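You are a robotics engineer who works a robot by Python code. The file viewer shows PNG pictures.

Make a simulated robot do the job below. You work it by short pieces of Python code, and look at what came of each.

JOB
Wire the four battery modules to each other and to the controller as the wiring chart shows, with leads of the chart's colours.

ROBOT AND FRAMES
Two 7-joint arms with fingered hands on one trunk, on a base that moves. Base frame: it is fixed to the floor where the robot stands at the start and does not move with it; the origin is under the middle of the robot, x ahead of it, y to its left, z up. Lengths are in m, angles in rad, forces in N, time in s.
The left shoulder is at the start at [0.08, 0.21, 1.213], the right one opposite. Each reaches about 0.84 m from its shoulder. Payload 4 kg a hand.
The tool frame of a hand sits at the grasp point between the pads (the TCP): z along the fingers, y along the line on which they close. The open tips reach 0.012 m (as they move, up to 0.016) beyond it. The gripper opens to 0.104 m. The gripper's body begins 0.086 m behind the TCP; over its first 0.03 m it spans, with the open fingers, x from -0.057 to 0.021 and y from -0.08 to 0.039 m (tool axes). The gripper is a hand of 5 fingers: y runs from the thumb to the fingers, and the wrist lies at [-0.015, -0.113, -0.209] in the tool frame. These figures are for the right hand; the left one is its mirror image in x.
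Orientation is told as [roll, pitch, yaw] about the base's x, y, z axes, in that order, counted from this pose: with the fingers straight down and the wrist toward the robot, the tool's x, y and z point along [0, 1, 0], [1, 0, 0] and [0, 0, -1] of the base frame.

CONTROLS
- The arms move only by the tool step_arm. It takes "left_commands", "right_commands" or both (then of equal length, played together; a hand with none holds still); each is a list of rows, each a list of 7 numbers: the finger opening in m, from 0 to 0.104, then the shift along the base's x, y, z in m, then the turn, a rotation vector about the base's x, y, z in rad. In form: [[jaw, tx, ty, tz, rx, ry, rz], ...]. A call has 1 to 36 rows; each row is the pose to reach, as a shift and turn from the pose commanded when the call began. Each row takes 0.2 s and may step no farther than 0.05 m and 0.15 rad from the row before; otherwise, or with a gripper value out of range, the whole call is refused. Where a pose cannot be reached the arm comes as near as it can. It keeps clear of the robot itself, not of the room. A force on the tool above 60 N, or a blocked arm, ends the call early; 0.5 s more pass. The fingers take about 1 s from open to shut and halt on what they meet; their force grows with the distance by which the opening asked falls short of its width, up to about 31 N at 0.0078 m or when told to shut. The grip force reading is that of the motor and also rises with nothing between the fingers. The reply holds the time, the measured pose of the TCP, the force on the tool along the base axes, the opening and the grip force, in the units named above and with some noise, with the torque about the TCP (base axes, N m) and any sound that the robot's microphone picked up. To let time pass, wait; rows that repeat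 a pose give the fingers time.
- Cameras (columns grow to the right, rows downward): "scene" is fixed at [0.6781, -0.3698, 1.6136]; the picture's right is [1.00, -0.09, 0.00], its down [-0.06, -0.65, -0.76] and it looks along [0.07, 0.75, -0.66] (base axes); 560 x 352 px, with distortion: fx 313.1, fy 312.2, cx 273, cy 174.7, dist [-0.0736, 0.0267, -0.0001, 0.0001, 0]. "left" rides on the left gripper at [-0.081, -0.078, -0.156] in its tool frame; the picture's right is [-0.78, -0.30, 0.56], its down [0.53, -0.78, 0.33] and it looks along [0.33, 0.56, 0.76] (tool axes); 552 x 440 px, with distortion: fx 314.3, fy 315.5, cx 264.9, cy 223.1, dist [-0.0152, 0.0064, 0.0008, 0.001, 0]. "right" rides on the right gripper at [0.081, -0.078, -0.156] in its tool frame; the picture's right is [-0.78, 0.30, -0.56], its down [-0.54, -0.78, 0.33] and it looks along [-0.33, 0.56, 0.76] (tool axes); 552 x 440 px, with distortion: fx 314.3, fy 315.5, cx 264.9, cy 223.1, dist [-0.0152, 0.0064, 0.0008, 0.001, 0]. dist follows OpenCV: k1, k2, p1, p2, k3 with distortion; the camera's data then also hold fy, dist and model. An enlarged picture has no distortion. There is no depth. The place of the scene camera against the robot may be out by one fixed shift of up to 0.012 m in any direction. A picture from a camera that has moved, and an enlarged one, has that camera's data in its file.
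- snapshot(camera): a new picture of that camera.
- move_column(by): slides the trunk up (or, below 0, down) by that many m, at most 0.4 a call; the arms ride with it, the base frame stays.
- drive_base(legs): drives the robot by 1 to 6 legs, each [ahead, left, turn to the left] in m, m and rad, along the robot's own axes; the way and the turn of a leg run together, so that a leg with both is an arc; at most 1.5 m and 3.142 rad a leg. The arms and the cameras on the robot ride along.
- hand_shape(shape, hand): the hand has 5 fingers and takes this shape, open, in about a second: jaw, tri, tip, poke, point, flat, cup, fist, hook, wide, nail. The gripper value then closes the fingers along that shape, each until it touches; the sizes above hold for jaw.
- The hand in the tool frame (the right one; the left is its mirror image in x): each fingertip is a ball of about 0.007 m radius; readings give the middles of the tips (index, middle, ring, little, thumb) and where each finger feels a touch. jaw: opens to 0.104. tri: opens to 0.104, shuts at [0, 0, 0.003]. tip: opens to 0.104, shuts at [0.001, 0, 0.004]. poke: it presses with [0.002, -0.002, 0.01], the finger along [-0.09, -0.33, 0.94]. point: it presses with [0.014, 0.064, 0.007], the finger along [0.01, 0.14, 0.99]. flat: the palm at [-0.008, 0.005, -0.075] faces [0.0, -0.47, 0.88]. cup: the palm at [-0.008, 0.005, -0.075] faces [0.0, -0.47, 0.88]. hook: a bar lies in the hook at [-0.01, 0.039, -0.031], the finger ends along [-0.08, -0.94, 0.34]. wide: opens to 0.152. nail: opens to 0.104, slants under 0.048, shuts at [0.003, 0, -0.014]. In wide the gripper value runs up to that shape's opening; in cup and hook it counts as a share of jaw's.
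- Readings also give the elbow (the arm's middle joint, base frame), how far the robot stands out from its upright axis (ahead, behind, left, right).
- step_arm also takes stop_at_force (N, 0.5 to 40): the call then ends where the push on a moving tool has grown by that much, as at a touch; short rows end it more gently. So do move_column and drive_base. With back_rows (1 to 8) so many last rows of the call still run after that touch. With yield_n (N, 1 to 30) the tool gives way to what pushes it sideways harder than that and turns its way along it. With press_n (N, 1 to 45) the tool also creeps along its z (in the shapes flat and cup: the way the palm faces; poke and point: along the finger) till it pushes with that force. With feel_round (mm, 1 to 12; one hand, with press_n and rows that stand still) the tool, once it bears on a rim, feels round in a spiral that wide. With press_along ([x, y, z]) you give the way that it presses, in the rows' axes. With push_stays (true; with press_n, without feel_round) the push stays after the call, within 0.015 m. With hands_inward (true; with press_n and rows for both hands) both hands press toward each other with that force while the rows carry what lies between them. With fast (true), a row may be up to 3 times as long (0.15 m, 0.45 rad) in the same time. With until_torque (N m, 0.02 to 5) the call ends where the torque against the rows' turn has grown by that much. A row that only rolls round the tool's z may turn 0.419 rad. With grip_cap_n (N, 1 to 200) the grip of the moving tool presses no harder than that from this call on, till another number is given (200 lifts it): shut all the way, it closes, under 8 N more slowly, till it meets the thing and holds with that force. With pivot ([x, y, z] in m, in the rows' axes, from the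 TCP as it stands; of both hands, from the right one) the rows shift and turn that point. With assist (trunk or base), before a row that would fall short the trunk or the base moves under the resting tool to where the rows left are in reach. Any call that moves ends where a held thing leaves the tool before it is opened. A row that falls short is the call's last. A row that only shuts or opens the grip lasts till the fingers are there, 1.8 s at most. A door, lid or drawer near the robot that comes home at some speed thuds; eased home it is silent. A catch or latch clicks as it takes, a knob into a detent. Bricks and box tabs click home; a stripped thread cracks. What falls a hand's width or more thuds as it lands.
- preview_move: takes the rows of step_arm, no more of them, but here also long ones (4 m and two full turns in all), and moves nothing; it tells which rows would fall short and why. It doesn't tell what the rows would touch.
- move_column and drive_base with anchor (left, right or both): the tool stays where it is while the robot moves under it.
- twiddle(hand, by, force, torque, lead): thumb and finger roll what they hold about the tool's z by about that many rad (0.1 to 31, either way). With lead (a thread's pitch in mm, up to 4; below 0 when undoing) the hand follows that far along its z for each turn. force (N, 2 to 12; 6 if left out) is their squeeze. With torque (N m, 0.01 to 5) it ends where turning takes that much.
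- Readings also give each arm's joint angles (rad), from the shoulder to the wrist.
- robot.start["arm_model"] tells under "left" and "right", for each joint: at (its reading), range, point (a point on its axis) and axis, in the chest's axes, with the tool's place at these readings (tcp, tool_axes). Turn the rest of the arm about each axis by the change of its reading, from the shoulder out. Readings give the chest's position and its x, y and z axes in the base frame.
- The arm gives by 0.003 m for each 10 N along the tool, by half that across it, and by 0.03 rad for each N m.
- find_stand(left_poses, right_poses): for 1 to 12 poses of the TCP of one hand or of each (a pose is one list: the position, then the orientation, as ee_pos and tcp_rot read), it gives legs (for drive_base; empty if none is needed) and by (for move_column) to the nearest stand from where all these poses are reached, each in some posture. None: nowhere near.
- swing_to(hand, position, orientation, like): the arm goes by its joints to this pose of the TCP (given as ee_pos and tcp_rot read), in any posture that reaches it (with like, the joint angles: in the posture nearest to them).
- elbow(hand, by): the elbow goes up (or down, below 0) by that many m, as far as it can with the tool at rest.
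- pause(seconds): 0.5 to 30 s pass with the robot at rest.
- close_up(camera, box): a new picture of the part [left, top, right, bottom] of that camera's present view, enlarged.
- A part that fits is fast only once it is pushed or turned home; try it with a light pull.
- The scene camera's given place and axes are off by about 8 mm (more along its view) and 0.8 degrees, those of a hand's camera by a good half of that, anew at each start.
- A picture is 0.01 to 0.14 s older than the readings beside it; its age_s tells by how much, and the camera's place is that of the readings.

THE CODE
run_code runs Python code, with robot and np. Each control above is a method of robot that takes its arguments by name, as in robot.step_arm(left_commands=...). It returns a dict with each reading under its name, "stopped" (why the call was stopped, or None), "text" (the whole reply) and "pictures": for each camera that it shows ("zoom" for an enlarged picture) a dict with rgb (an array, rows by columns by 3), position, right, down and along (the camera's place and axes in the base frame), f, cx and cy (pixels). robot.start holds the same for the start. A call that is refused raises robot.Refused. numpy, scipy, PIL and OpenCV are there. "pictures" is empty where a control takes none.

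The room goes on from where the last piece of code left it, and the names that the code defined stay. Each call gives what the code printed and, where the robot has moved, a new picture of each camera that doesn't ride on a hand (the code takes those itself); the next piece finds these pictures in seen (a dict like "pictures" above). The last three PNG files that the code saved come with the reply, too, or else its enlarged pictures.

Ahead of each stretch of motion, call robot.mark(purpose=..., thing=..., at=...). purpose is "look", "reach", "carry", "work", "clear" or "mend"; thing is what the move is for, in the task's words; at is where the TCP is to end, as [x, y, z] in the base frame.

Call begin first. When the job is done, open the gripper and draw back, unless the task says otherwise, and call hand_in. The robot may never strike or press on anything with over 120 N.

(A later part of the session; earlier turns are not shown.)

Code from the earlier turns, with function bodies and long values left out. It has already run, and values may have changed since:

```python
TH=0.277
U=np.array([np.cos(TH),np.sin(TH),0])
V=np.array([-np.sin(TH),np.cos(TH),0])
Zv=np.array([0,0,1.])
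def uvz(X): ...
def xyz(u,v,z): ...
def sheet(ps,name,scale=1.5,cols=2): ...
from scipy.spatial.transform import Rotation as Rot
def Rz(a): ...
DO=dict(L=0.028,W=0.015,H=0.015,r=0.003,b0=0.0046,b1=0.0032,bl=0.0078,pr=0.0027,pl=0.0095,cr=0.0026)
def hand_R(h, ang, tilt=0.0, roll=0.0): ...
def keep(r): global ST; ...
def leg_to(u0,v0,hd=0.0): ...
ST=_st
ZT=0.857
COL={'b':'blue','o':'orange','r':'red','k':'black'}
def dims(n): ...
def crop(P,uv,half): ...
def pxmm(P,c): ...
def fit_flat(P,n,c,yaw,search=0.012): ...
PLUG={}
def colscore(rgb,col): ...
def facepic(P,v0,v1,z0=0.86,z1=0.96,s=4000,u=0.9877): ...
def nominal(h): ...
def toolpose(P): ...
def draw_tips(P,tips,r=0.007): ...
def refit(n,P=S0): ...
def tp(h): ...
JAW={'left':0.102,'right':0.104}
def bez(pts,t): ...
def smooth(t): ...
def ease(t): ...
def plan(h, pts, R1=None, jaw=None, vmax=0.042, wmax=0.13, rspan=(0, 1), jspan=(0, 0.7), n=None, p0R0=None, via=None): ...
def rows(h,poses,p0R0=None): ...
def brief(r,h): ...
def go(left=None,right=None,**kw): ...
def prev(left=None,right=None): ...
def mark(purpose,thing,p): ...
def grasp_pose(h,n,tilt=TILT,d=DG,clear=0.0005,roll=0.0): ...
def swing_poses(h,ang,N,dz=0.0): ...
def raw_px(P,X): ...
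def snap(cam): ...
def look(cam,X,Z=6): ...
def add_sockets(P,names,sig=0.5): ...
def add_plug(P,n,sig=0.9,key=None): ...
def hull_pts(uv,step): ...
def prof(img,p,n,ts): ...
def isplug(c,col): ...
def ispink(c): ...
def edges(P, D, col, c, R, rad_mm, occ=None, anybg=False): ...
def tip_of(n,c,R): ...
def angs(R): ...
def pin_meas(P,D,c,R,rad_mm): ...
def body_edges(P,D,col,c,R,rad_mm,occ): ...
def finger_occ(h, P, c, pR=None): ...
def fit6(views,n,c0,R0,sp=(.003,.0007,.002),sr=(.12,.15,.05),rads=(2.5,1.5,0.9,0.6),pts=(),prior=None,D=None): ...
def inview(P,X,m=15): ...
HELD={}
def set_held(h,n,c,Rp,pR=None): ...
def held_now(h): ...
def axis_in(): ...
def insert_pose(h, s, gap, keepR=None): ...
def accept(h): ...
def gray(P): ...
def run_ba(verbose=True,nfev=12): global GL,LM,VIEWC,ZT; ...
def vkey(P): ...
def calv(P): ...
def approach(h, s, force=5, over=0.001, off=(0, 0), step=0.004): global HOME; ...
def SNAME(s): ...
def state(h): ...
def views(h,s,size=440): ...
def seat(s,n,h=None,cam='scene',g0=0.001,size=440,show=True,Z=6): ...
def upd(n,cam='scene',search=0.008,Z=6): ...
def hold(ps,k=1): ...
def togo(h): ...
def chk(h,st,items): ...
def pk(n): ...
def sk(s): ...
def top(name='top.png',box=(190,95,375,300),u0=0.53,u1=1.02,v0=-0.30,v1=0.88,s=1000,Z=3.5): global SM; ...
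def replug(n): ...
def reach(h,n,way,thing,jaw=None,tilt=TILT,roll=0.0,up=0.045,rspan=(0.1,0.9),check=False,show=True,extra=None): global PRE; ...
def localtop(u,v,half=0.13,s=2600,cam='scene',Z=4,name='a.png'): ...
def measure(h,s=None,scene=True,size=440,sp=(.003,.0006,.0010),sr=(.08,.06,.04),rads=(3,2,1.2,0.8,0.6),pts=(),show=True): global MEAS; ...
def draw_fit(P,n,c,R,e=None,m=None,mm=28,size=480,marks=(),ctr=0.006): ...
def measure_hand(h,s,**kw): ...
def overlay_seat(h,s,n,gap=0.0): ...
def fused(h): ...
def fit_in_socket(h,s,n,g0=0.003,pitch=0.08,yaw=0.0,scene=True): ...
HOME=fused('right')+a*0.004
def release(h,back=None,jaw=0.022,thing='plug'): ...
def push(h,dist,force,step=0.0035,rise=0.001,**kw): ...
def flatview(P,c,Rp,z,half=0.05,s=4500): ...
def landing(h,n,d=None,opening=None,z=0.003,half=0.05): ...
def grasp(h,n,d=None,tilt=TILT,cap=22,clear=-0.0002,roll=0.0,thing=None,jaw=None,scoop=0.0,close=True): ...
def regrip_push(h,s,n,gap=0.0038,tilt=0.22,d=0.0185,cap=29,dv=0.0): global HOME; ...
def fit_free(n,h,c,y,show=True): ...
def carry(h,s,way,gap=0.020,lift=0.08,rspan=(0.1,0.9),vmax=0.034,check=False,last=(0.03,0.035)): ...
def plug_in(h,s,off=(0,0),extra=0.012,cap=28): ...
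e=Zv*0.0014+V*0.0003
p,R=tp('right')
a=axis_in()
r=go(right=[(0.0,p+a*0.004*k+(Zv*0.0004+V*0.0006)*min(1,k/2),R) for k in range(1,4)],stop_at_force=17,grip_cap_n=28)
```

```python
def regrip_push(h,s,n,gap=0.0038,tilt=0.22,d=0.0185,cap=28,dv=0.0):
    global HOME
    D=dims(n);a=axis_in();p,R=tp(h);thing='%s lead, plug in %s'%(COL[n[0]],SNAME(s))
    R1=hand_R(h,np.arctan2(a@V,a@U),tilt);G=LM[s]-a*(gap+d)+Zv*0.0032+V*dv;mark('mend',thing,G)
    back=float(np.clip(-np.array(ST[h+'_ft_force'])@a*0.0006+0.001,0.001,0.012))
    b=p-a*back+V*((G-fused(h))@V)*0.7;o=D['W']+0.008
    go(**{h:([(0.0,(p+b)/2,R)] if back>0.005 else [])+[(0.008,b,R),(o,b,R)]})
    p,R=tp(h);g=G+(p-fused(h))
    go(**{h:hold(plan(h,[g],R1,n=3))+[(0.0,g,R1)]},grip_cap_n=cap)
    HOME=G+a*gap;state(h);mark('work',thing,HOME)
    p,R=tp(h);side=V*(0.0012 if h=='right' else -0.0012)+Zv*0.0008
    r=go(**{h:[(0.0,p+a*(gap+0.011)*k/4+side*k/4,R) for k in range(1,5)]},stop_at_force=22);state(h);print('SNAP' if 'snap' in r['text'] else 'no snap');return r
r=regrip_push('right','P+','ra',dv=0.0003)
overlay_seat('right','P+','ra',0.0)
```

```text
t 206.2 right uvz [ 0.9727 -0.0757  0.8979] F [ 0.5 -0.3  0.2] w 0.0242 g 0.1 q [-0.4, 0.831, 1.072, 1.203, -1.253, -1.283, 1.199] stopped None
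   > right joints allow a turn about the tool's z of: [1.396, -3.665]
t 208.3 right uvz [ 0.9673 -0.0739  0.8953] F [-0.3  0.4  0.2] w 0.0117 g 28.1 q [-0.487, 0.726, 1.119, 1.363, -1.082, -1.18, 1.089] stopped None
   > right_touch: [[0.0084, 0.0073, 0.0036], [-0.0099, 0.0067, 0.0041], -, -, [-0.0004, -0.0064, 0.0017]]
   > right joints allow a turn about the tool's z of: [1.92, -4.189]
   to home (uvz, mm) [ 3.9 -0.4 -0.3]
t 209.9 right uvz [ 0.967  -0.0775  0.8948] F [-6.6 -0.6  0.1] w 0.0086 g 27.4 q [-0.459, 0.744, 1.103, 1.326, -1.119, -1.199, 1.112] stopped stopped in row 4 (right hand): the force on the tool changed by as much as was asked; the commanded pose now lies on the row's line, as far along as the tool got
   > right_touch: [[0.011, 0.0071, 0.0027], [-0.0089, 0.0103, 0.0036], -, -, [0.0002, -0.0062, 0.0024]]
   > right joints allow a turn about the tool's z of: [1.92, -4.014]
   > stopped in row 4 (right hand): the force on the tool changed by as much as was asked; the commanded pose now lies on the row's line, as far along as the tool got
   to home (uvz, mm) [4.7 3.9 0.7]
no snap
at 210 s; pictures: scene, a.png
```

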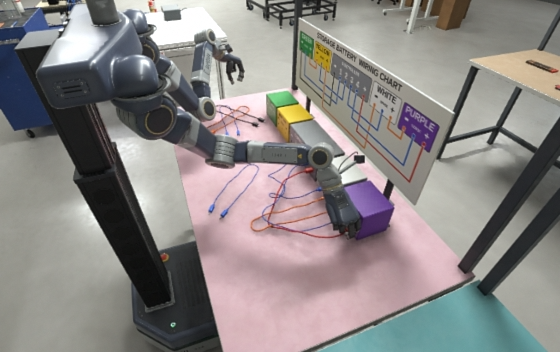

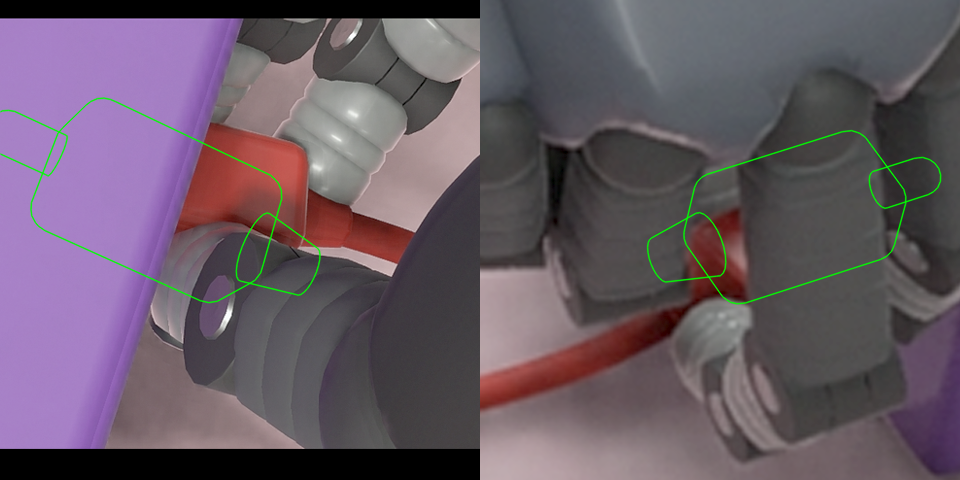

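```python
p,R=tp('right');a=axis_in();mark('mend','red lead, straighten the plug in purple plus',p+V*0.005)
e=V*0.0052+Zv*0.0015-a*0.001
r=go(right=[(0.0,p+e*0.5,R),(0.0,p+e,R),(0.0,p+e,R),(0.0,p+e,R)],grip_cap_n=24);state('right');print(uvz(np.array(r['right_torque'])),r['right_fingertips'])
overlay_seat('right','P+','ra',0.004)
```

```text
t 210.9 right uvz [ 0.9623 -0.0765  0.894 ] F [-9.9 -3.5 -0.4] w 0.0061 g 23.7 q [-0.471, 0.738, 1.105, 1.335, -1.124, -1.21, 1.119] stopped None
   > right_touch: [[0.008, 0.0088, 0.005], [-0.0033, 0.01, 0.0061], -, -, [0.0042, -0.0064, 0.0019]]
   > right joints allow a turn about the tool's z of: [1.92, -4.189]
   to home (uvz, mm) [9.5 2.4 1.2]
[-0.0124  0.0659 -0.15  ] [[0.009, 0.0134, 0.0051], [-0.0068, 0.012, 0.0054], [-0.0252, -0.0042, -0.0662], [-0.0369, -0.0058, -0.0708], [0.0028, -0.0101, 0.0016]]
at 211 s; pictures: scene, a.png
```

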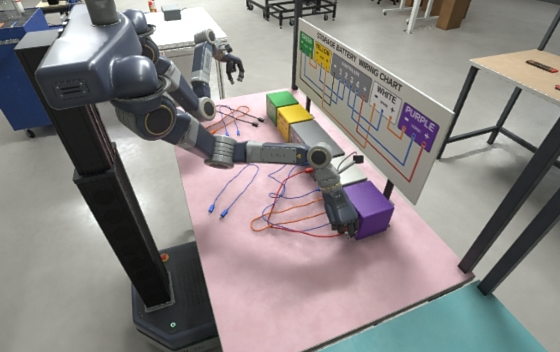

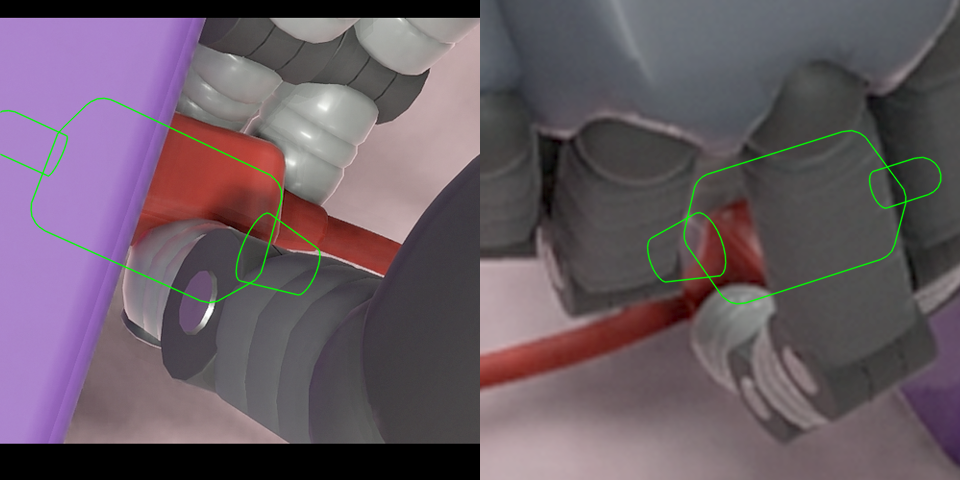

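```python
p,R=tp('right');a=axis_in();b=p-a*0.003-V*0.001
mark('mend','red lead, straighten the plug in purple plus',b)
r=go(right=[(0.012,b,R),(0.026,b,R),(0.026,b,R),(0.026,b,R)]);print(r['right_fingertips'],uvz(fused('right')-LM['P+'])*1e3)
cS,RS,dS=fit_in_socket('right','P+','ra',g0=0.004,pitch=0.03,yaw=0.03)
```

```text
t 212.2 right uvz [ 0.9668 -0.0731  0.8965] F [0.1 0.1 0.3] w 0.0279 g 0.1 q [-0.48, 0.735, 1.105, 1.347, -1.108, -1.204, 1.108] stopped None
   > right joints allow a turn about the tool's z of: [1.92, -4.189]
[[0.0088, 0.0196, 0.0039], [-0.0097, 0.0197, 0.0041], [-0.0246, -0.0063, -0.0558], [-0.0361, -0.0084, -0.0628], [-0.0003, -0.0214, 0.0026]] [-23.3335   2.006    4.3976]
gap 0.5 angles [ 2.3  2.2 -1.9] centre-socket [-14.5  -0.7  -0.8] dp [ 3.5  0.1 -0.4] in tool [0.0039 0.0013 0.0063]
at 212 s; pictures: scene, a.png
```

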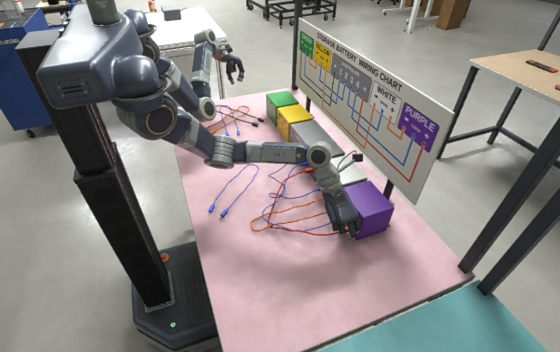

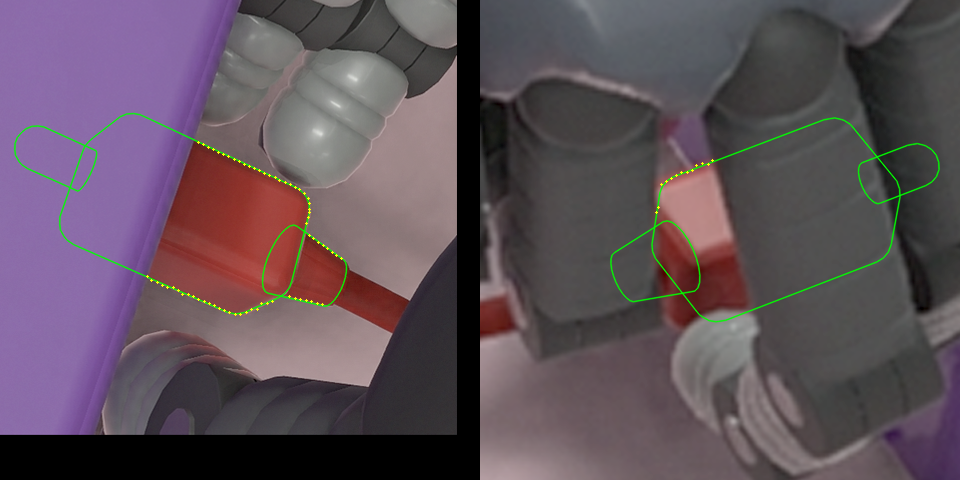

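```python
def press_steps(h,first=0.006,step=0.003,maxn=5,ff=0.2,fmax=24):
    a=axis_in();p0=fused(h);sg=1 if h=='right' else -1;tot=0;snapd=False
    for k in range(maxn):
        p,R=tp(h);d=first if k==0 else step;e=p0-fused(h);e=e-a*(e@a)
        corr=(np.clip(e,-0.0015,0.0015)*0.6 if k else 0)+V*sg*ff*d*(1 if k else 0.6)+Zv*0.08*d
        N=2 if d>0.004 else 1
        r=keep(robot.step_arm(**{h+'_commands':rows(h,[(0.0,p+(a*d+corr)*j/N,R) for j in range(1,N+1)])}));tot+=d
        F=uvz(np.array(r[h+'_ft_force']));snapd='snap' in r['text']
        print(' cmd',round(tot*1e3),'moved',(uvz(fused(h)-p0)*1e3).round(1),'F',F.round(1),'T',uvz(np.array(r[h+'_torque'])).round(2),'tips x',[t[0] for t in np.array(r[h+'_fingertips'])[[0,1,4]].tolist()],'y',[t[1] for t in np.array(r[h+'_fingertips'])[[0,1,4]].tolist()],'SNAP' if snapd else '')
        if snapd or -F[0]>fmax: break
    return snapd
p,R=tp('right');a=axis_in();g=p+R@[0.0009,0.001,0.002]
mark('mend','red lead, plug in purple plus',g)
r=go(right=[(0.022,g,R),(0.022,g,R),(0.0,g,R)],grip_cap_n=24)
HOME=fused('right')+a*0.004;mark('work','red lead, plug into purple plus',HOME)
press_steps('right')
overlay_seat('right','P+','ra',0.0)
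```

```text
t 213.6 right uvz [ 0.968  -0.0738  0.8929] F [-0.2  2.   0.2] w 0.0163 g 23.9 q [-0.473, 0.737, 1.103, 1.339, -1.108, -1.197, 1.11] stopped None
   > right_touch: [[0.0085, 0.009, 0.0026], [-0.0084, 0.011, 0.0024], -, -, [0.0011, -0.0051, 0.0009]]
   > right joints allow a turn about the tool's z of: [1.92, -4.189]
 cmd 6 moved [ 1.3 -1.2  1.2] F [-7.8  0.7 -0.4] T [-0.01 -0.01 -0.02] tips x [0.009, -0.0092, -0.0011] y [0.0124, 0.0139, -0.0114] 
 cmd 9 moved [ 2.5 -1.  -0.2] F [-11.4  -0.8   2.7] T [ 0.02 -0.02 -0.02] tips x [0.009, -0.0083, -0.0019] y [0.0124, 0.0155, -0.0108] 
 cmd 12 moved [ 3.6  0.  -0.2] F [-14.   -2.4   1.7] T [-0.02  0.02 -0.06] tips x [0.0093, -0.009, -0.0009] y [0.0133, 0.0135, -0.0101] 
 cmd 15 moved [7.6 0.6 1.6] F [-13.2  -0.3   2.1] T [ 0.02  0.04 -0.07] tips x [0.0076, -0.0096, -0.0022] y [0.0125, 0.0144, -0.0102] SNAP
at 216 s; pictures: scene, a.png
```

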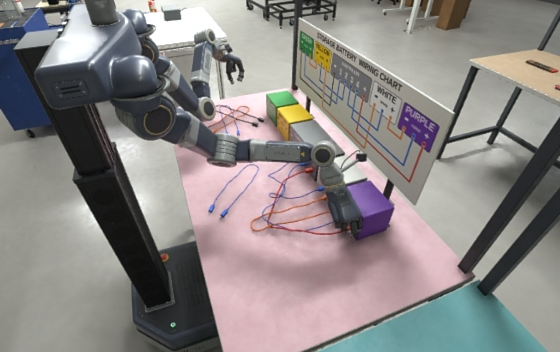

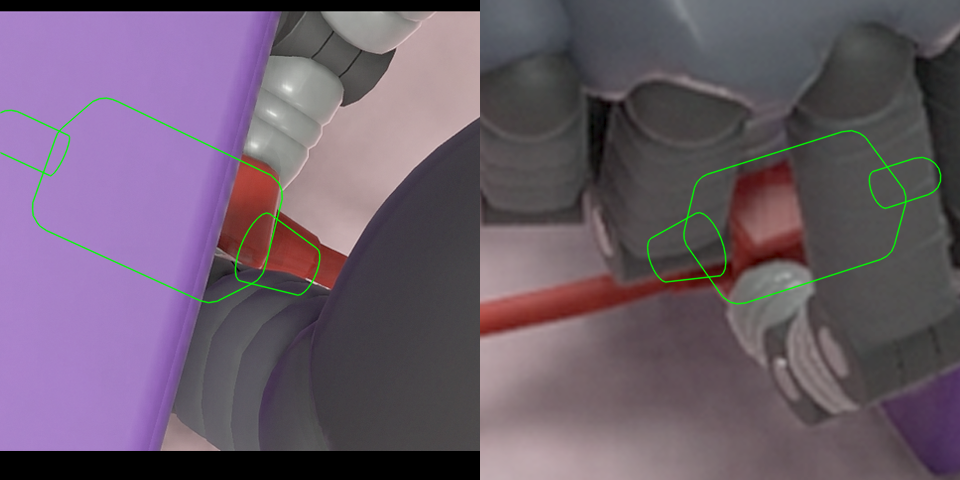

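```python
r=release('right',jaw=0.025,thing='red lead, plug in purple plus')
p,R=tp('right');a=axis_in();park=xyz(0.68,-0.22,1.01)
rp=plan('right',[p+Zv*0.08-a*0.015,xyz(0.82,-0.17,1.01),park],hand_R('right',np.radians(12),0.0),0.05,rspan=(0.2,1));prev(None,rp)
mark('clear','red lead, plug in purple plus',park)
r=go(right=rp)
ims=[seat(s,n,size=300,show=False) for s,n in (('P+','ra'),('Ps','b4b'),('P-','o3b'),('W+','o3a'),('Ws','b3a'),('C+','rb'),('C4','b4a'),('C3','b3b'))]
sheet(ims,'a.png',1,4)
```

```text
t 217.5 right uvz [ 0.9705 -0.07    0.8942] F [ 0.3 -1.6  0.2] w 0.0253 g 0.1 q [-0.475, 0.74, 1.093, 1.325, -1.117, -1.204, 1.127] stopped None
   > right_touch: [-, -, -, -, [-0.001, -0.0296, -0.0028]]
   > right joints allow a turn about the tool's z of: [1.92, -4.189]
every row is in reach
right fingertips at the last pose, as now bent (base frame): [[0.73, -0.037, 1.005], [0.715, -0.045, 1.006], [0.689, -0.031, 1.069], [0.679, -0.034, 1.075], [0.705, -0.008, 1.007]]
t 220.4 right uvz [ 0.6792 -0.2222  1.0111] F [ 0.5 -0.1  0.1] w 0.0479 g 0.1 q [0.059, 0.686, 1.222, 2.093, -0.588, -1.569, -0.304] stopped None
   > right joints allow a turn about the tool's z of: [3.316, -0.873]
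P+ gap mm -0.4 side [1.  0.2] [-0.4 -0.3 -4.4] 0.36 [[83, 11, 0, False]] [0.5 0.6 0.9]
Ps gap mm 0.1 side [0. 0.] [-0.5 -0.5 -1.4] 0.26 [[74, 18, 0, False]] [0.5 0.6 0.8]
P- gap mm -0.0 side [0.2 0.2] [-0.2 -0.1 -0.8] 0.17 [[97, 11, 0, False]] [0.3 0.5 0.7]
W+ gap mm 0.1 side [-0.2 -0.5] [ 1.  -0.8 -0. ] 0.3 [[95, 11, 0, False]] [0.4 0.6 0.7]
Ws gap mm -0.1 side [ 0.  -0.1] [ 0.4 -0.1 -0.6] 0.19 [[84, 18, 0, False]] [0.3 0.7 0.7]
C+ gap mm 0.0 side [0.3 0.6] [ 0.4 -0.1 -0. ] 0.29 [[96, 12, 0, False]] [0.4 0.7 0.7]
C4 gap mm -0.5 side [ 0.  -0.2] [ 0.8 -0.4 -0.4] 0.26 [[80, 18, 0, False]] [0.4 0.7 0.7]
C3 gap mm -0.3 side [-0.  -0.1] [ 0.5 -0.1  0.2] 0.19 [[82, 18, 0, False]] [0.3 0.7 0.6]
at 220 s; pictures: scene, a.png
```

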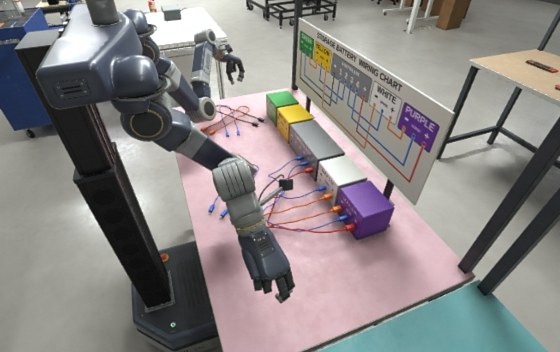

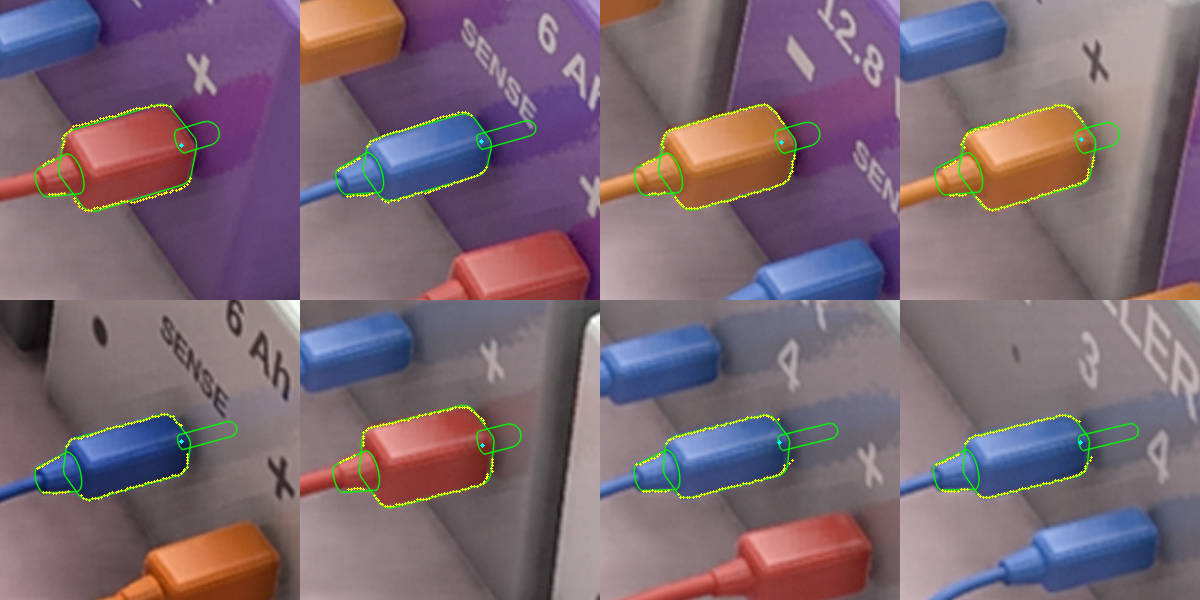

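```python
leg=leg_to(0.435,0.12);print(leg)
mark('reach','orange lead for yellow plus and white minus',tp('left')[0]-V*0.2)
r=keep(robot.drive_base(legs=[leg]));print(uvz(np.r_[r['robot x, y, heading'][:2],0]),r['robot x, y, heading'],r['stopped'],r['right_elbow'],r['left_elbow'])
top(box=(175,95,350,260),v0=0.0,v1=0.92,s=1300,Z=4.5)
```

```text
[0.006371387629563291, -0.20134034078159, 0.0030000000000000027]
[0.4342 0.1278 0.    ] [0.3827, 0.2417, 0.275] None [0.694, 0.1159, 1.0369] [0.5532, 0.5137, 1.0154]
at 222 s; pictures: scene, top.png
```

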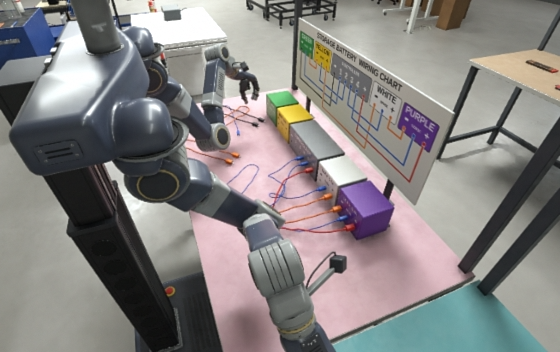

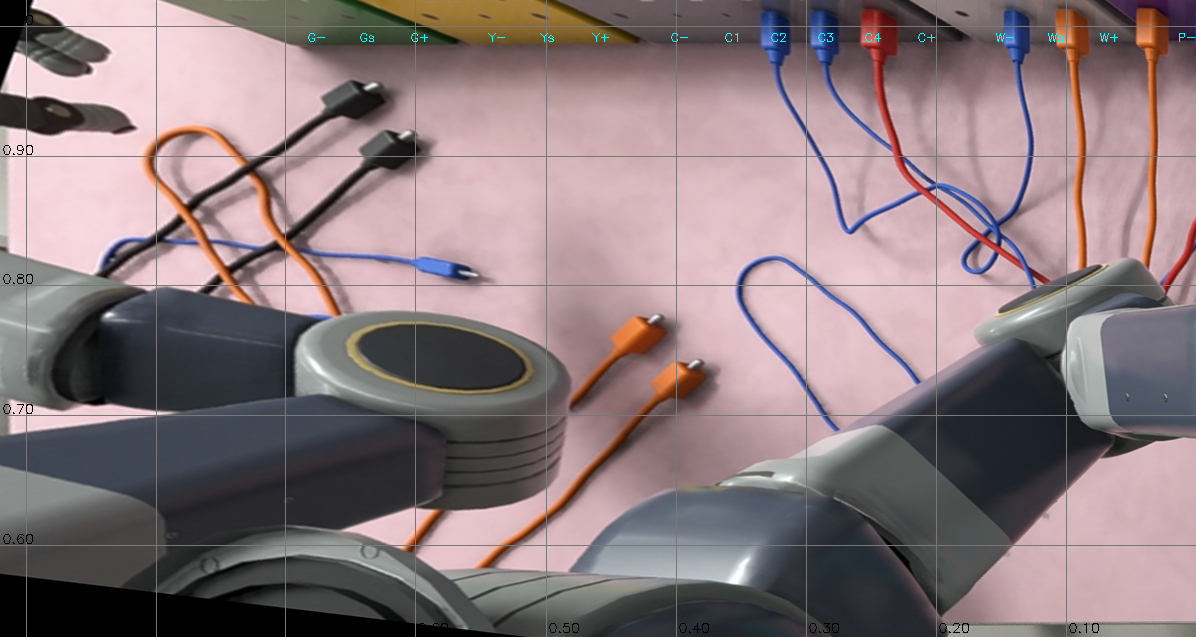

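```python
DG=0.0178
upd('o2b');upd('o2a')
r=reach('left','o2b',[xyz(0.80,0.48,1.0)],'orange lead, plug for yellow plus',tilt=0.14)
```

```text
o2b scene [0.7614 0.4254 0.8588] -48.5 shift [0.2 0.8] err 0.15
o2a scene [0.7272 0.395  0.8588] -48.6 shift [0.5 0.8] err 0.11
t 224.6 left uvz [0.7593 0.4307 0.9069] F [ 0.6  0.2 -0.1] w 0.0269 g 0.0 q [-0.274, -0.496, 0.471, 2.285, -0.065, -1.23, 0.695] stopped None
   > left joints allow a turn about the tool's z of: [3.491, -1.047]
o2b left [0.7623 0.4255 0.8588] -48.7 shift [0.9 0.2] err 0.18
at 225 s; pictures: scene, a.png
```

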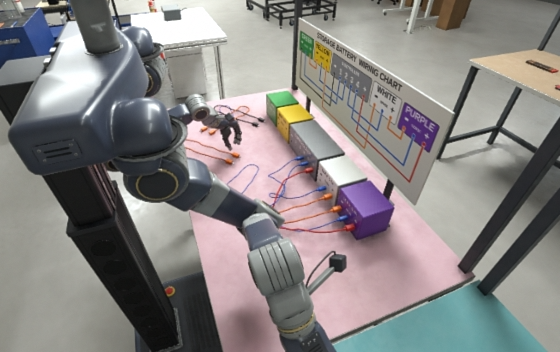

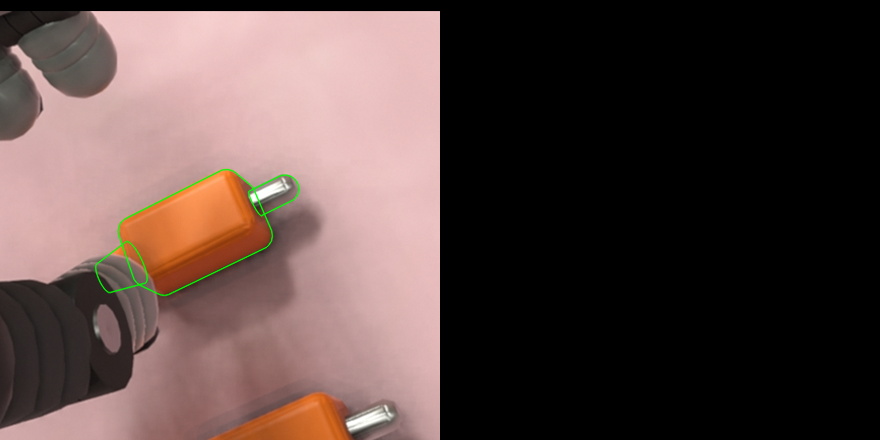

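```python
r=grasp('left','o2b',tilt=0.14,cap=22,clear=-0.0002,thing='orange lead, plug for yellow plus')
r=carry('left','Y+',[xyz(0.82,0.44,0.905)],lift=0.045,last=(0.04,0.005))
```

```text
t 226.8 left uvz [0.7586 0.4278 0.8634] F [ 0.3  0.  -0.2] w 0.0091 g 22.4 q [-0.26, -0.532, 0.403, 2.161, -0.113, -1.08, 0.761] stopped None
   > left_touch: [[-0.0091, 0.0057, 0.0039], [0.009, 0.007, 0.0037], -, -, [-0.0006, -0.0089, 0.003]]
   > left joints allow a turn about the tool's z of: [3.316, -1.222]
held [-0.0031 -0.0003  0.005 ]
t 229.5 left uvz [0.9408 0.4571 0.8974] F [0.7 0.3 0.6] w 0.0072 g 22.5 q [-0.248, 0.44, 0.377, 1.47, -0.785, -1.621, 1.354] stopped None
   > left_touch: [[-0.0101, 0.0067, 0.0039], [0.0086, 0.0081, 0.0029], -, -, [0.0001, -0.0076, 0.0027]]
   > left joints allow a turn about the tool's z of: [4.712, -2.094]
in hand [-0.0021 -0.0016  0.0067] moved [-0.8 -1.3 -1.9] angles [-5.5 -1.3  0.1] dp [0.  0.3 0.1] d0 [0.2 0.3 0.2] rms 0.31 sd [0.4 0.9 0.8] [[65, 8, 2, True], [41, 14, 2, True]]
tip - socket (uvz, mm) [-19.8  -2.7  -0.8]
at 230 s; pictures: scene, a.png
```

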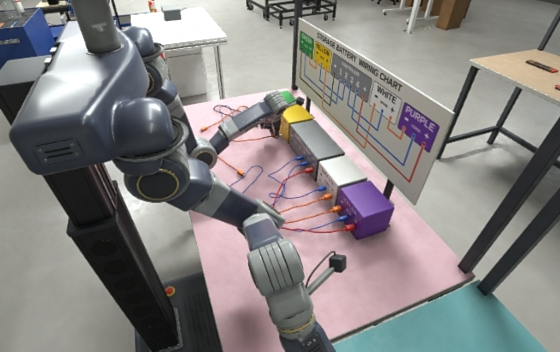

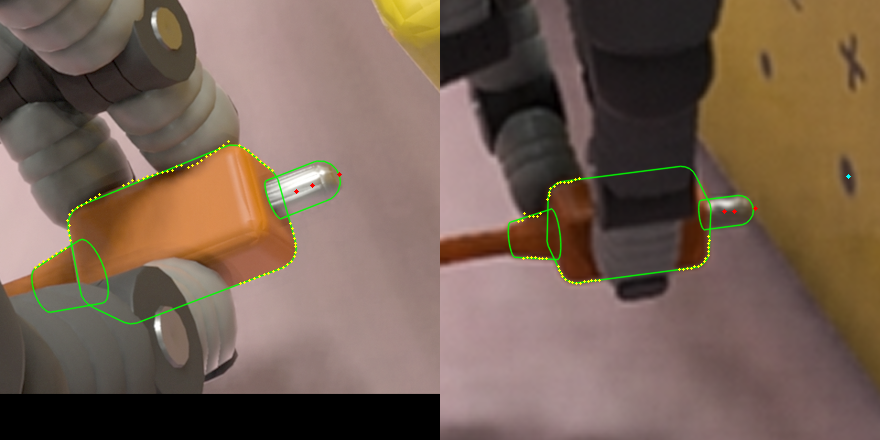

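```python
def plug_in(h,s,off=(0,0)):
    r=approach(h,s,off=(off[0],off[1]+0.0005));n=HELD[h]['n'];D=dims(n);t=togo(h)
    if t<D['pl']-0.0035: return press_steps(h,first=max(t,0.003)+0.005,step=0.003,maxn=4,ff=0.0 if h=='left' else 0.2,fmax=19)
    print('pin not in');return None
ok=plug_in('left','Y+')
if not ok: overlay_seat('left','Y+','o2b',0.0)
else: P=localtop(0.76,0.36,0.15,1400,Z=4.5)
```

```text
t 231.8 left uvz [0.9659 0.4557 0.8972] F [ 1.  -0.4 -0.4] w 0.0074 g 22.2 q [-0.232, 0.546, 0.379, 1.325, -0.838, -1.634, 1.471] stopped stopped in row 8 (left hand): the force on the tool changed by as much as was asked; the commanded pose now lies on the row's line, as far along as the tool got
   > left_touch: [[-0.0083, 0.0057, 0.0037], [0.0098, 0.0075, 0.0032], -, -, [-0.0009, -0.0083, 0.0033]]
   > left joints allow a turn about the tool's z of: [4.538, -1.745]
   > stopped in row 8 (left hand): the force on the tool changed by as much as was asked; the commanded pose now lies on the row's line, as far along as the tool got
   to home (uvz, mm) [4.8 0.8 0.6]
 cmd 10 moved [4.1 1.5 1.1] F [-12.8  -1.    0.1] T [-0.01  0.04 -0.03] tips x [-0.0081, 0.0102, 0.0022] y [0.0103, 0.0122, -0.0126] 
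 cmd 13 moved [7.8 0.7 0. ] F [-12.5   1.3  -0.5] T [-0.    0.06  0.01] tips x [-0.0081, 0.0102, 0.0022] y [0.0103, 0.0122, -0.0126] SNAP
at 233 s; pictures: scene, a.png
```

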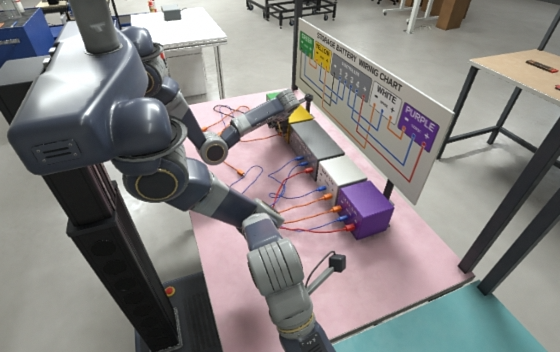

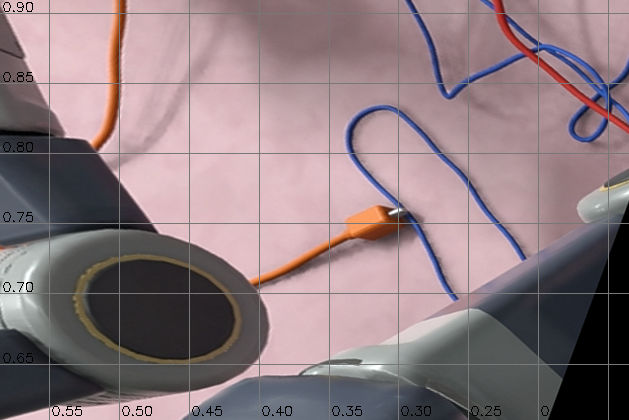

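```python
PLUG['o2a']=(xyz(0.752,0.318,ZT+0.0075),TH+np.radians(-72));upd('o2a',search=0.01)
r=release('left',jaw=0.023,thing='orange lead, plug in yellow plus')
p,R=tp('left');a=axis_in()
r=reach('left','o2a',[p+Zv*0.07-a*0.015,xyz(0.86,0.40,0.97)],'orange lead, plug for white minus',tilt=0.14,jaw=0.025,show=False)
seat('Y+','o2b',show=False);landing('left','o2a')
```

```text
o2a scene [0.7508 0.316  0.8588] -66.2 shift [-1.2 -2. ] err 0.05
t 234.8 left uvz [0.9677 0.4555 0.8982] F [0.6 0.3 0.5] w 0.023 g 0.0 q [-0.232, 0.55, 0.379, 1.325, -0.834, -1.63, 1.475] stopped None
   > left joints allow a turn about the tool's z of: [4.538, -1.745]
t 238.6 left uvz [0.7487 0.3179 0.9091] F [ 0.7 -0.2 -0.9] w 0.0248 g 0.1 q [-0.419, -0.56, 0.154, 2.347, -0.262, -1.223, 0.798] stopped None
   > left joints allow a turn about the tool's z of: [2.618, -0.873]
o2a left [0.7508 0.3156 0.8588] -65.7 shift [-0.  -0.4] err 0.12
Y+ gap mm -0.8 side [0.1 0.1] [ 0.6  0.2 -0.3] 0.25 [[27, 12, 0, False]] [0.4 0.8 0.8]
at 239 s; pictures: scene, a.png
```

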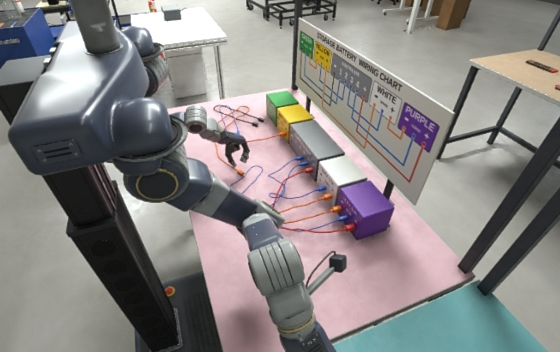

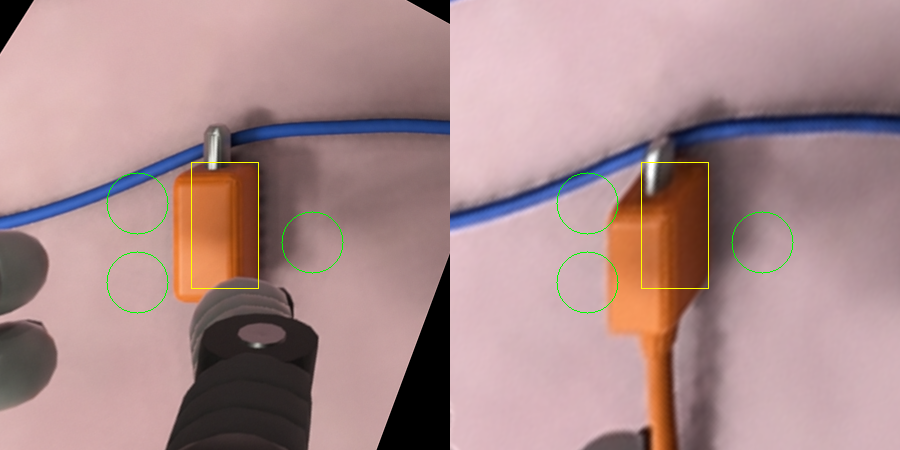

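```python
r=grasp('left','o2a',tilt=0.14,cap=22,clear=-0.0004,thing='orange lead, plug for white minus')
r=carry('left','W-',[xyz(0.80,0.27,0.975),xyz(0.86,0.16,0.97)],lift=0.08,last=(0.025,0.04),rspan=(0.15,0.9))
```

```text
t 241.1 left uvz [0.7491 0.3189 0.8628] F [ 0.3 -0.9  0.6] w 0.0098 g 15.7 q [-0.429, -0.602, 0.143, 2.21, -0.297, -1.058, 0.873] stopped None
   > left_touch: [[-0.0087, 0.0071, 0.0041], [0.0082, 0.0053, 0.0039], -, -, [0.0, -0.0069, 0.0031]]
   > left joints allow a turn about the tool's z of: [1.047, -1.047]
held [-0.0032 -0.0003  0.0048]
t 245.6 left uvz [0.9412 0.1478 0.8968] F [-0.6 -0.2 -1.1] w 0.003 g 22.3 q [-0.932, 0.808, 0.583, 0.97, -1.058, -1.822, 1.96] stopped None
   > left_touch: [[-0.0102, 0.0053, 0.0044], [0.0046, 0.0055, 0.0046], -, -, [-0.0004, -0.0076, 0.0032]]
   > left joints allow a turn about the tool's z of: [5.236, -1.047]
in hand [-0.0042 -0.0046  0.0049] moved [ 1.  -4.3  0.1] angles [0.4 2.4 6.3] dp [0.4 1.3 5.7] d0 [-0.2  0.5  0.1] rms 1.03 sd [1.  1.8 2.1] [[29, 0, 2, True], [0, 12, 1, True]]
tip - socket (uvz, mm) [-18.7  -1.7   7.8]
at 246 s; pictures: scene, a.png
```

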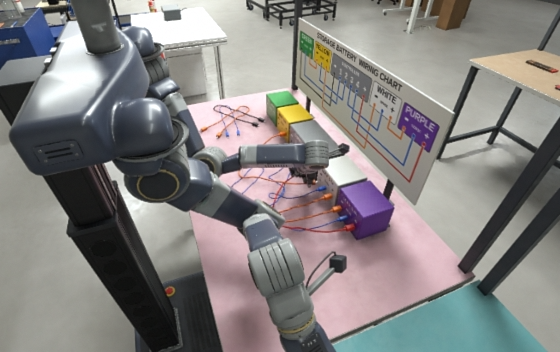

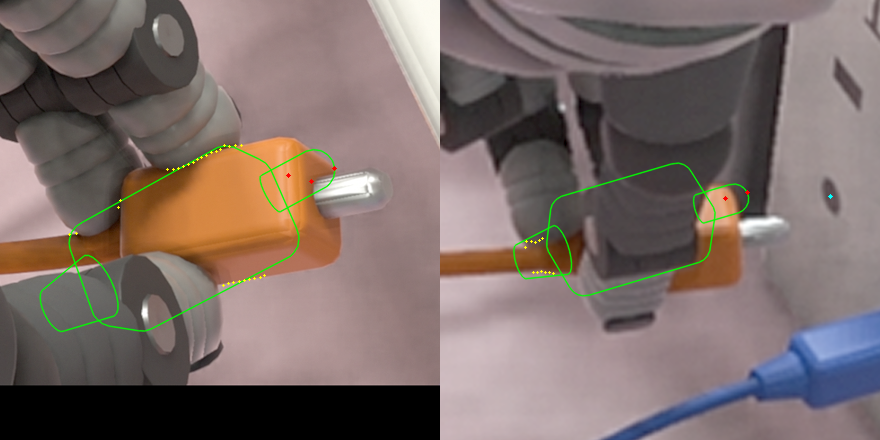

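```python
def remeasure(h,s,dx,dy,yaw,pitch=0.0,roll=0.0):
    H=HELD[h];base=H.setdefault('base',(H['c'].copy(),H['R'].copy()))
    H['c']=base[0]+base[1]@[dx,dy,0];H['R']=base[1]@Rot.from_euler('zyx',[yaw,-pitch,roll]).as_matrix()
    measure(h,s,sp=(.004,.003,.003),sr=(.2,.15,.15),rads=(4,3,2,1.2,0.8,0.6))
remeasure('left','W-',0.006,-0.003,-0.26);print(ST['left_fingertips'])
```

```text
in hand [-0.0111 -0.0046  0.0062] moved [ 2.3 -0.7 -0.3] angles [-16.8   7.5  -1.7] dp [-0.1  1.1  0.4] d0 [-0.2  0.5  0.1] rms 0.48 sd [0.4 1.1 1.1] [[81, 2, 1, True], [31, 15, 2, True]]
tip - socket (uvz, mm) [-13.4  -8.8   4.2]
[[-0.0106, 0.0085, 0.0033], [0.0048, 0.009, 0.0035], [0.0252, -0.0037, -0.0656], [0.0368, -0.0047, -0.0696], [0.0006, -0.0133, 0.0027]]
at 246 s; pictures: a.png
```

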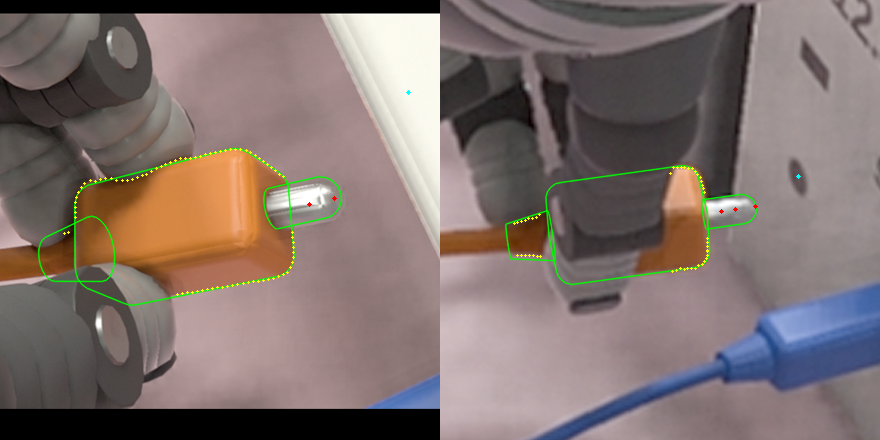

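```python
M=MEAS;D=DO;tipc=M['c']+M['R'][:,0]*(D['L']/2+D['pl'])
M['R']=Rz(np.radians(2))@M['R']@Rot.from_rotvec([0,np.radians(2),0]).as_matrix();M['c']=tipc-M['R'][:,0]*(D['L']/2+D['pl']);print(angs(M['R']))
p,R=M['pR'];set_held('left','o2a',M['c'],M['R'],(p,R));HELD['left']['tilt']=0.14
p1,R1=insert_pose('left','W-',0.013,keepR=R);p1=p1-M['dp']+Zv*0.0005
ps=hold(plan('left',[p1],R1,n=4),2);prev(ps)
mark('carry','orange lead, plug to white minus',p1);r=go(ps)
measure('left','W-',sp=(.003,.0015,.0015),sr=(.1,.08,.08)) if HELD['left'].update(c=HELD['left']['c']) is None else None
```

```text
[-14.9   5.5  -1.7]
every row is in reach
left fingertips at the last pose, as now bent (base frame): [[0.869, 0.412, 0.893], [0.855, 0.405, 0.893], [0.843, 0.381, 0.962], [0.833, 0.374, 0.965], [0.87, 0.388, 0.894]]
t 246.8 left uvz [0.9398 0.1475 0.8961] F [0.2 0.2 0. ] w 0.003 g 21.7 q [-0.817, 0.984, 0.644, 0.677, -1.066, -1.932, 2.192] stopped None
   > left_touch: [[-0.01, 0.0041, 0.0037], [0.0046, 0.0046, 0.0046], -, -, [-0.0017, -0.0088, 0.003]]
   > left joints allow a turn about the tool's z of: [5.236, -0.698]
in hand [-0.0112 -0.0049  0.006 ] moved [ 0.2  0.5 -0.6] angles [ 0.3 -0.1 -2.1] dp [0.5 0.8 1.4] d0 [0.4 0.2 0.6] rms 0.52 sd [0.6 1.2 1.6] [[56, 6, 0, False], [13, 12, 1, False]]
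tip - socket (uvz, mm) [-12.5   0.6   0.4]
at 247 s; pictures: scene, a.png
```

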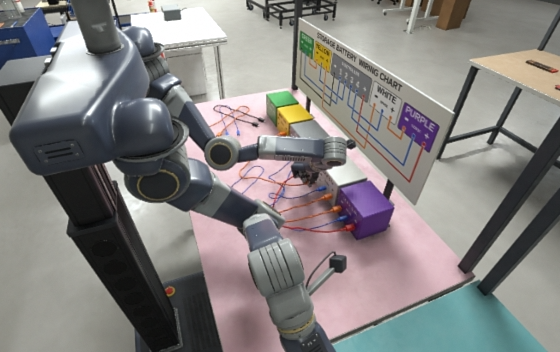

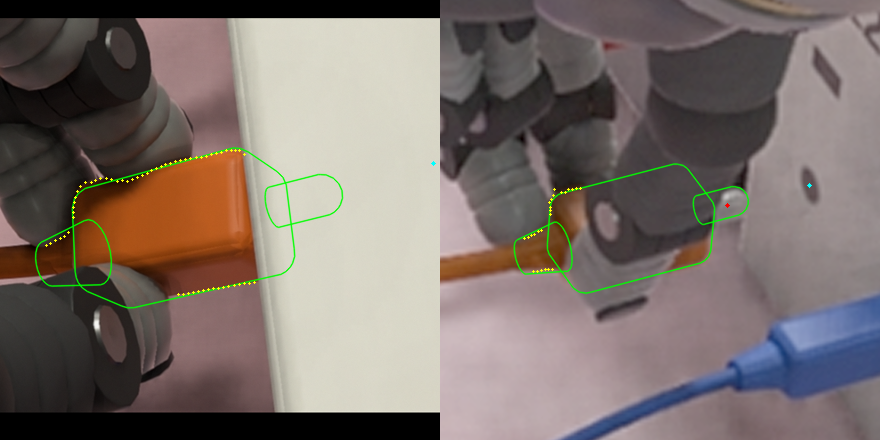

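```python
ok=plug_in('left','W-',off=(0,-0.0003))
overlay_seat('left','W-','o2a',0.0)
```

```text
t 249.1 left uvz [0.9577 0.1468 0.8973] F [ 2.8 -0.1 -0.2] w 0.004 g 22.4 q [-0.757, 1.044, 0.632, 0.552, -1.07, -1.895, 2.227] stopped stopped in row 8 (left hand): the force on the tool changed by as much as was asked; the commanded pose now lies on the row's line, as far along as the tool got
   > left_touch: [[-0.0102, 0.0051, 0.0038], [0.0093, 0.0048, 0.0043], -, -, [-0.0009, -0.0085, 0.0026]]
   > left joints allow a turn about the tool's z of: [4.712, -0.524]
   > stopped in row 8 (left hand): the force on the tool changed by as much as was asked; the commanded pose now lies on the row's line, as far along as the tool got
   to home (uvz, mm) [ 3.8  0.1 -1. ]
 cmd 9 moved [ 3.7  0.5 -1. ] F [-4.7  0.7 -0.5] T [0.01 0.09 0.  ] tips x [-0.0096, 0.0116, 0.0031] y [0.0099, 0.0077, -0.0121] 
 cmd 12 moved [ 2.7  0.8 -0.8] F [-15.8   2.5  -2.9] T [0.   0.23 0.1 ] tips x [-0.0112, 0.0063, 0.0017] y [0.0093, 0.0075, -0.011] 
 cmd 15 moved [ 3.4  0.2 -0.9] F [-19.2   3.5  -4. ] T [-0.02  0.26  0.11] tips x [-0.011, 0.007, 0.0027] y [0.0104, 0.008, -0.0111]
at 251 s; pictures: scene, a.png
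```

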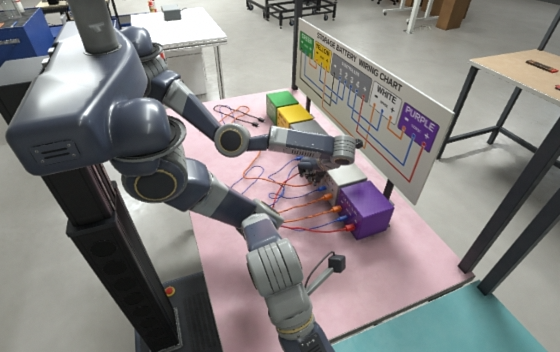

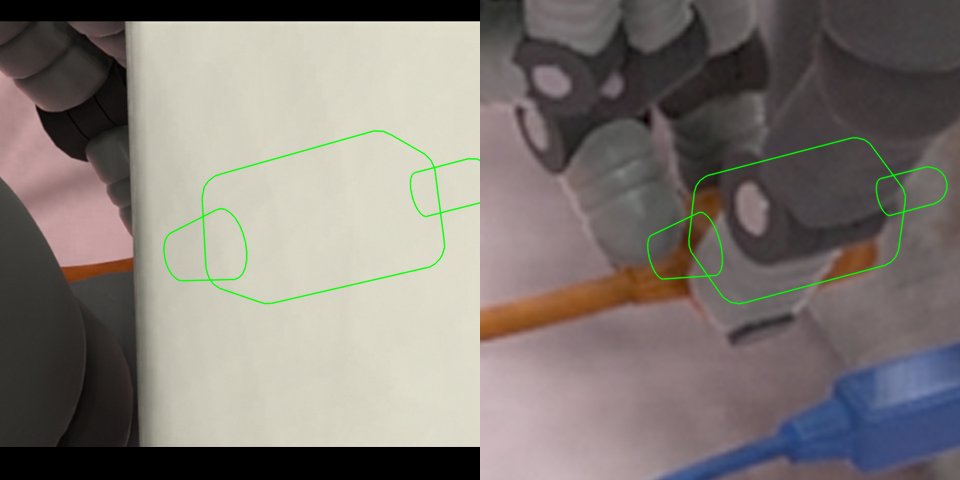

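```python
def reopen(h,s,n,gap=0.0038,tilt=0.22,d=0.017):
    D=dims(n);a=axis_in();p,R=tp(h);thing='%s lead, plug in %s'%(COL[n[0]],SNAME(s))
    R1=hand_R(h,np.arctan2(a@V,a@U),tilt);G=LM[s]-a*(gap+d)+Zv*0.0032;mark('mend',thing,G)
    back=float(np.clip(-np.array(ST[h+'_ft_force'])@a*0.00055,0.0,0.012));b=p-a*back;o=D['W']+0.008
    go(**{h:([(0.0,(p+b)/2,R)] if back>0.005 else [])+[(0.008,b,R),(o,b,R)]})
    p,R=tp(h);g=G+(p-fused(h))
    go(**{h:hold(plan(h,[g],R1,n=3),2)});print('TCP-socket',(uvz(fused(h)-LM[s])*1e3).round(1))
    return fit_in_socket(h,s,n,g0=gap,pitch=0.02,yaw=0.0)
cS,RS,dS=reopen('left','W-','o2a')
```

```text
t 252.7 left uvz [0.9625 0.147  0.898 ] F [-0.4  0.3  0.4] w 0.0237 g 0.0 q [-0.745, 1.061, 0.625, 0.52, -1.066, -1.892, 2.236] stopped None
   > left joints allow a turn about the tool's z of: [4.712, -0.349]
t 253.8 left uvz [0.9666 0.147  0.8948] F [0.6 0.2 1. ] w 0.0236 g 0.0 q [-0.892, 0.827, 0.541, 0.899, -1.066, -1.749, 2.037] stopped None
   > left joints allow a turn about the tool's z of: [5.061, -1.047]
TCP-socket [-21.7   0.5   3.5]
gap 3.5 angles [-0.5  2.6 -7.7] centre-socket [-17.5   0.4  -1. ] dp [ 0.1 -0.2  0.4] in tool [-0.0033 -0.0001  0.0056]
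at 254 s; pictures: scene, a.png
```

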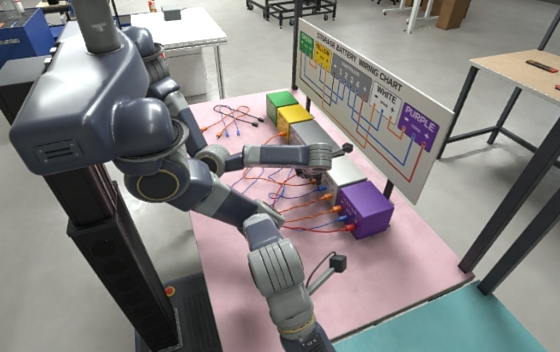

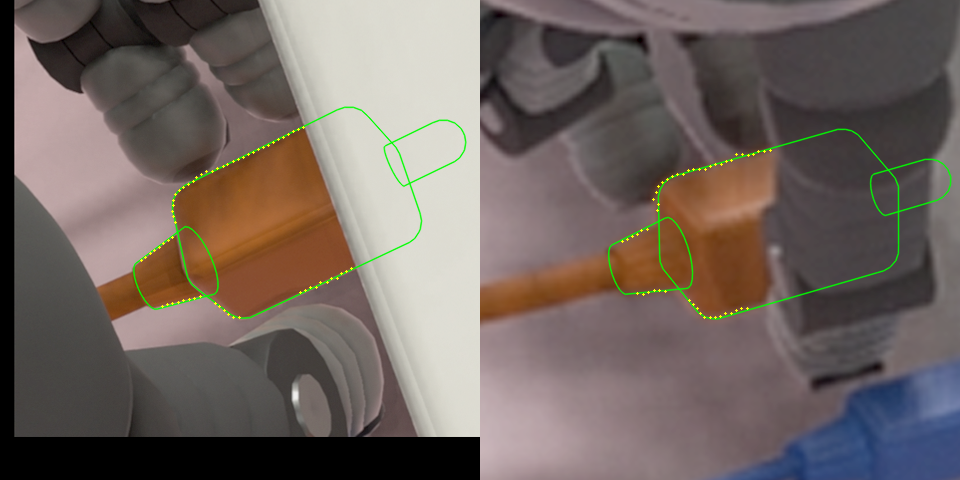

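```python
def close_press(h,s,n,inT,cap=23):
    global HOME
    p,R=tp(h);a=axis_in();sg=1 if h=='right' else -1;g=p+R@(np.array(inT)-[sg*0.0026,0,0.0042]);thing='%s lead, plug in %s'%(COL[n[0]],SNAME(s))
    mark('mend',thing,g);go(**{h:[(JAW[h],g,R),(0.0,g,R),(0.0,g,R)]},grip_cap_n=cap)
    HOME=fused(h)+a*0.004;mark('work',thing,HOME)
    return press_steps(h,first=0.009,step=0.003,maxn=4,ff=0.0 if h=='left' else 0.2,fmax=19)
ok=close_press('left','W-','o2a',[-0.0033,-0.0001,0.0056])
if not ok: overlay_seat('left','W-','o2a',0.0)
else: top(box=(175,95,330,235),v0=0.05,v1=0.92,s=1200,Z=4.5)
```

```text
t 255.5 left uvz [0.9677 0.1482 0.8951] F [ 0.2  1.3 -0.4] w 0.0078 g 23.3 q [-0.887, 0.833, 0.541, 0.885, -1.066, -1.744, 2.042] stopped None
   > left_touch: [[-0.009, 0.0077, 0.004], [0.0088, 0.0065, 0.0028], -, -, [0.0006, -0.0087, 0.0023]]
   > left joints allow a turn about the tool's z of: [5.061, -1.047]
 cmd 9 moved [ 4.7  0.5 -0.3] F [-8.8  2.5  0.3] T [0.01 0.05 0.03] tips x [-0.0081, 0.0086, 0.0019] y [0.0126, 0.0123, -0.0121] 
 cmd 12 moved [ 6.5  1.  -0.6] F [-11.    4.1   1.4] T [ 0.02 -0.01  0.08] tips x [-0.0081, 0.0086, 0.0019] y [0.0126, 0.0123, -0.0121] SNAP
at 257 s; pictures: scene, top.png
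```

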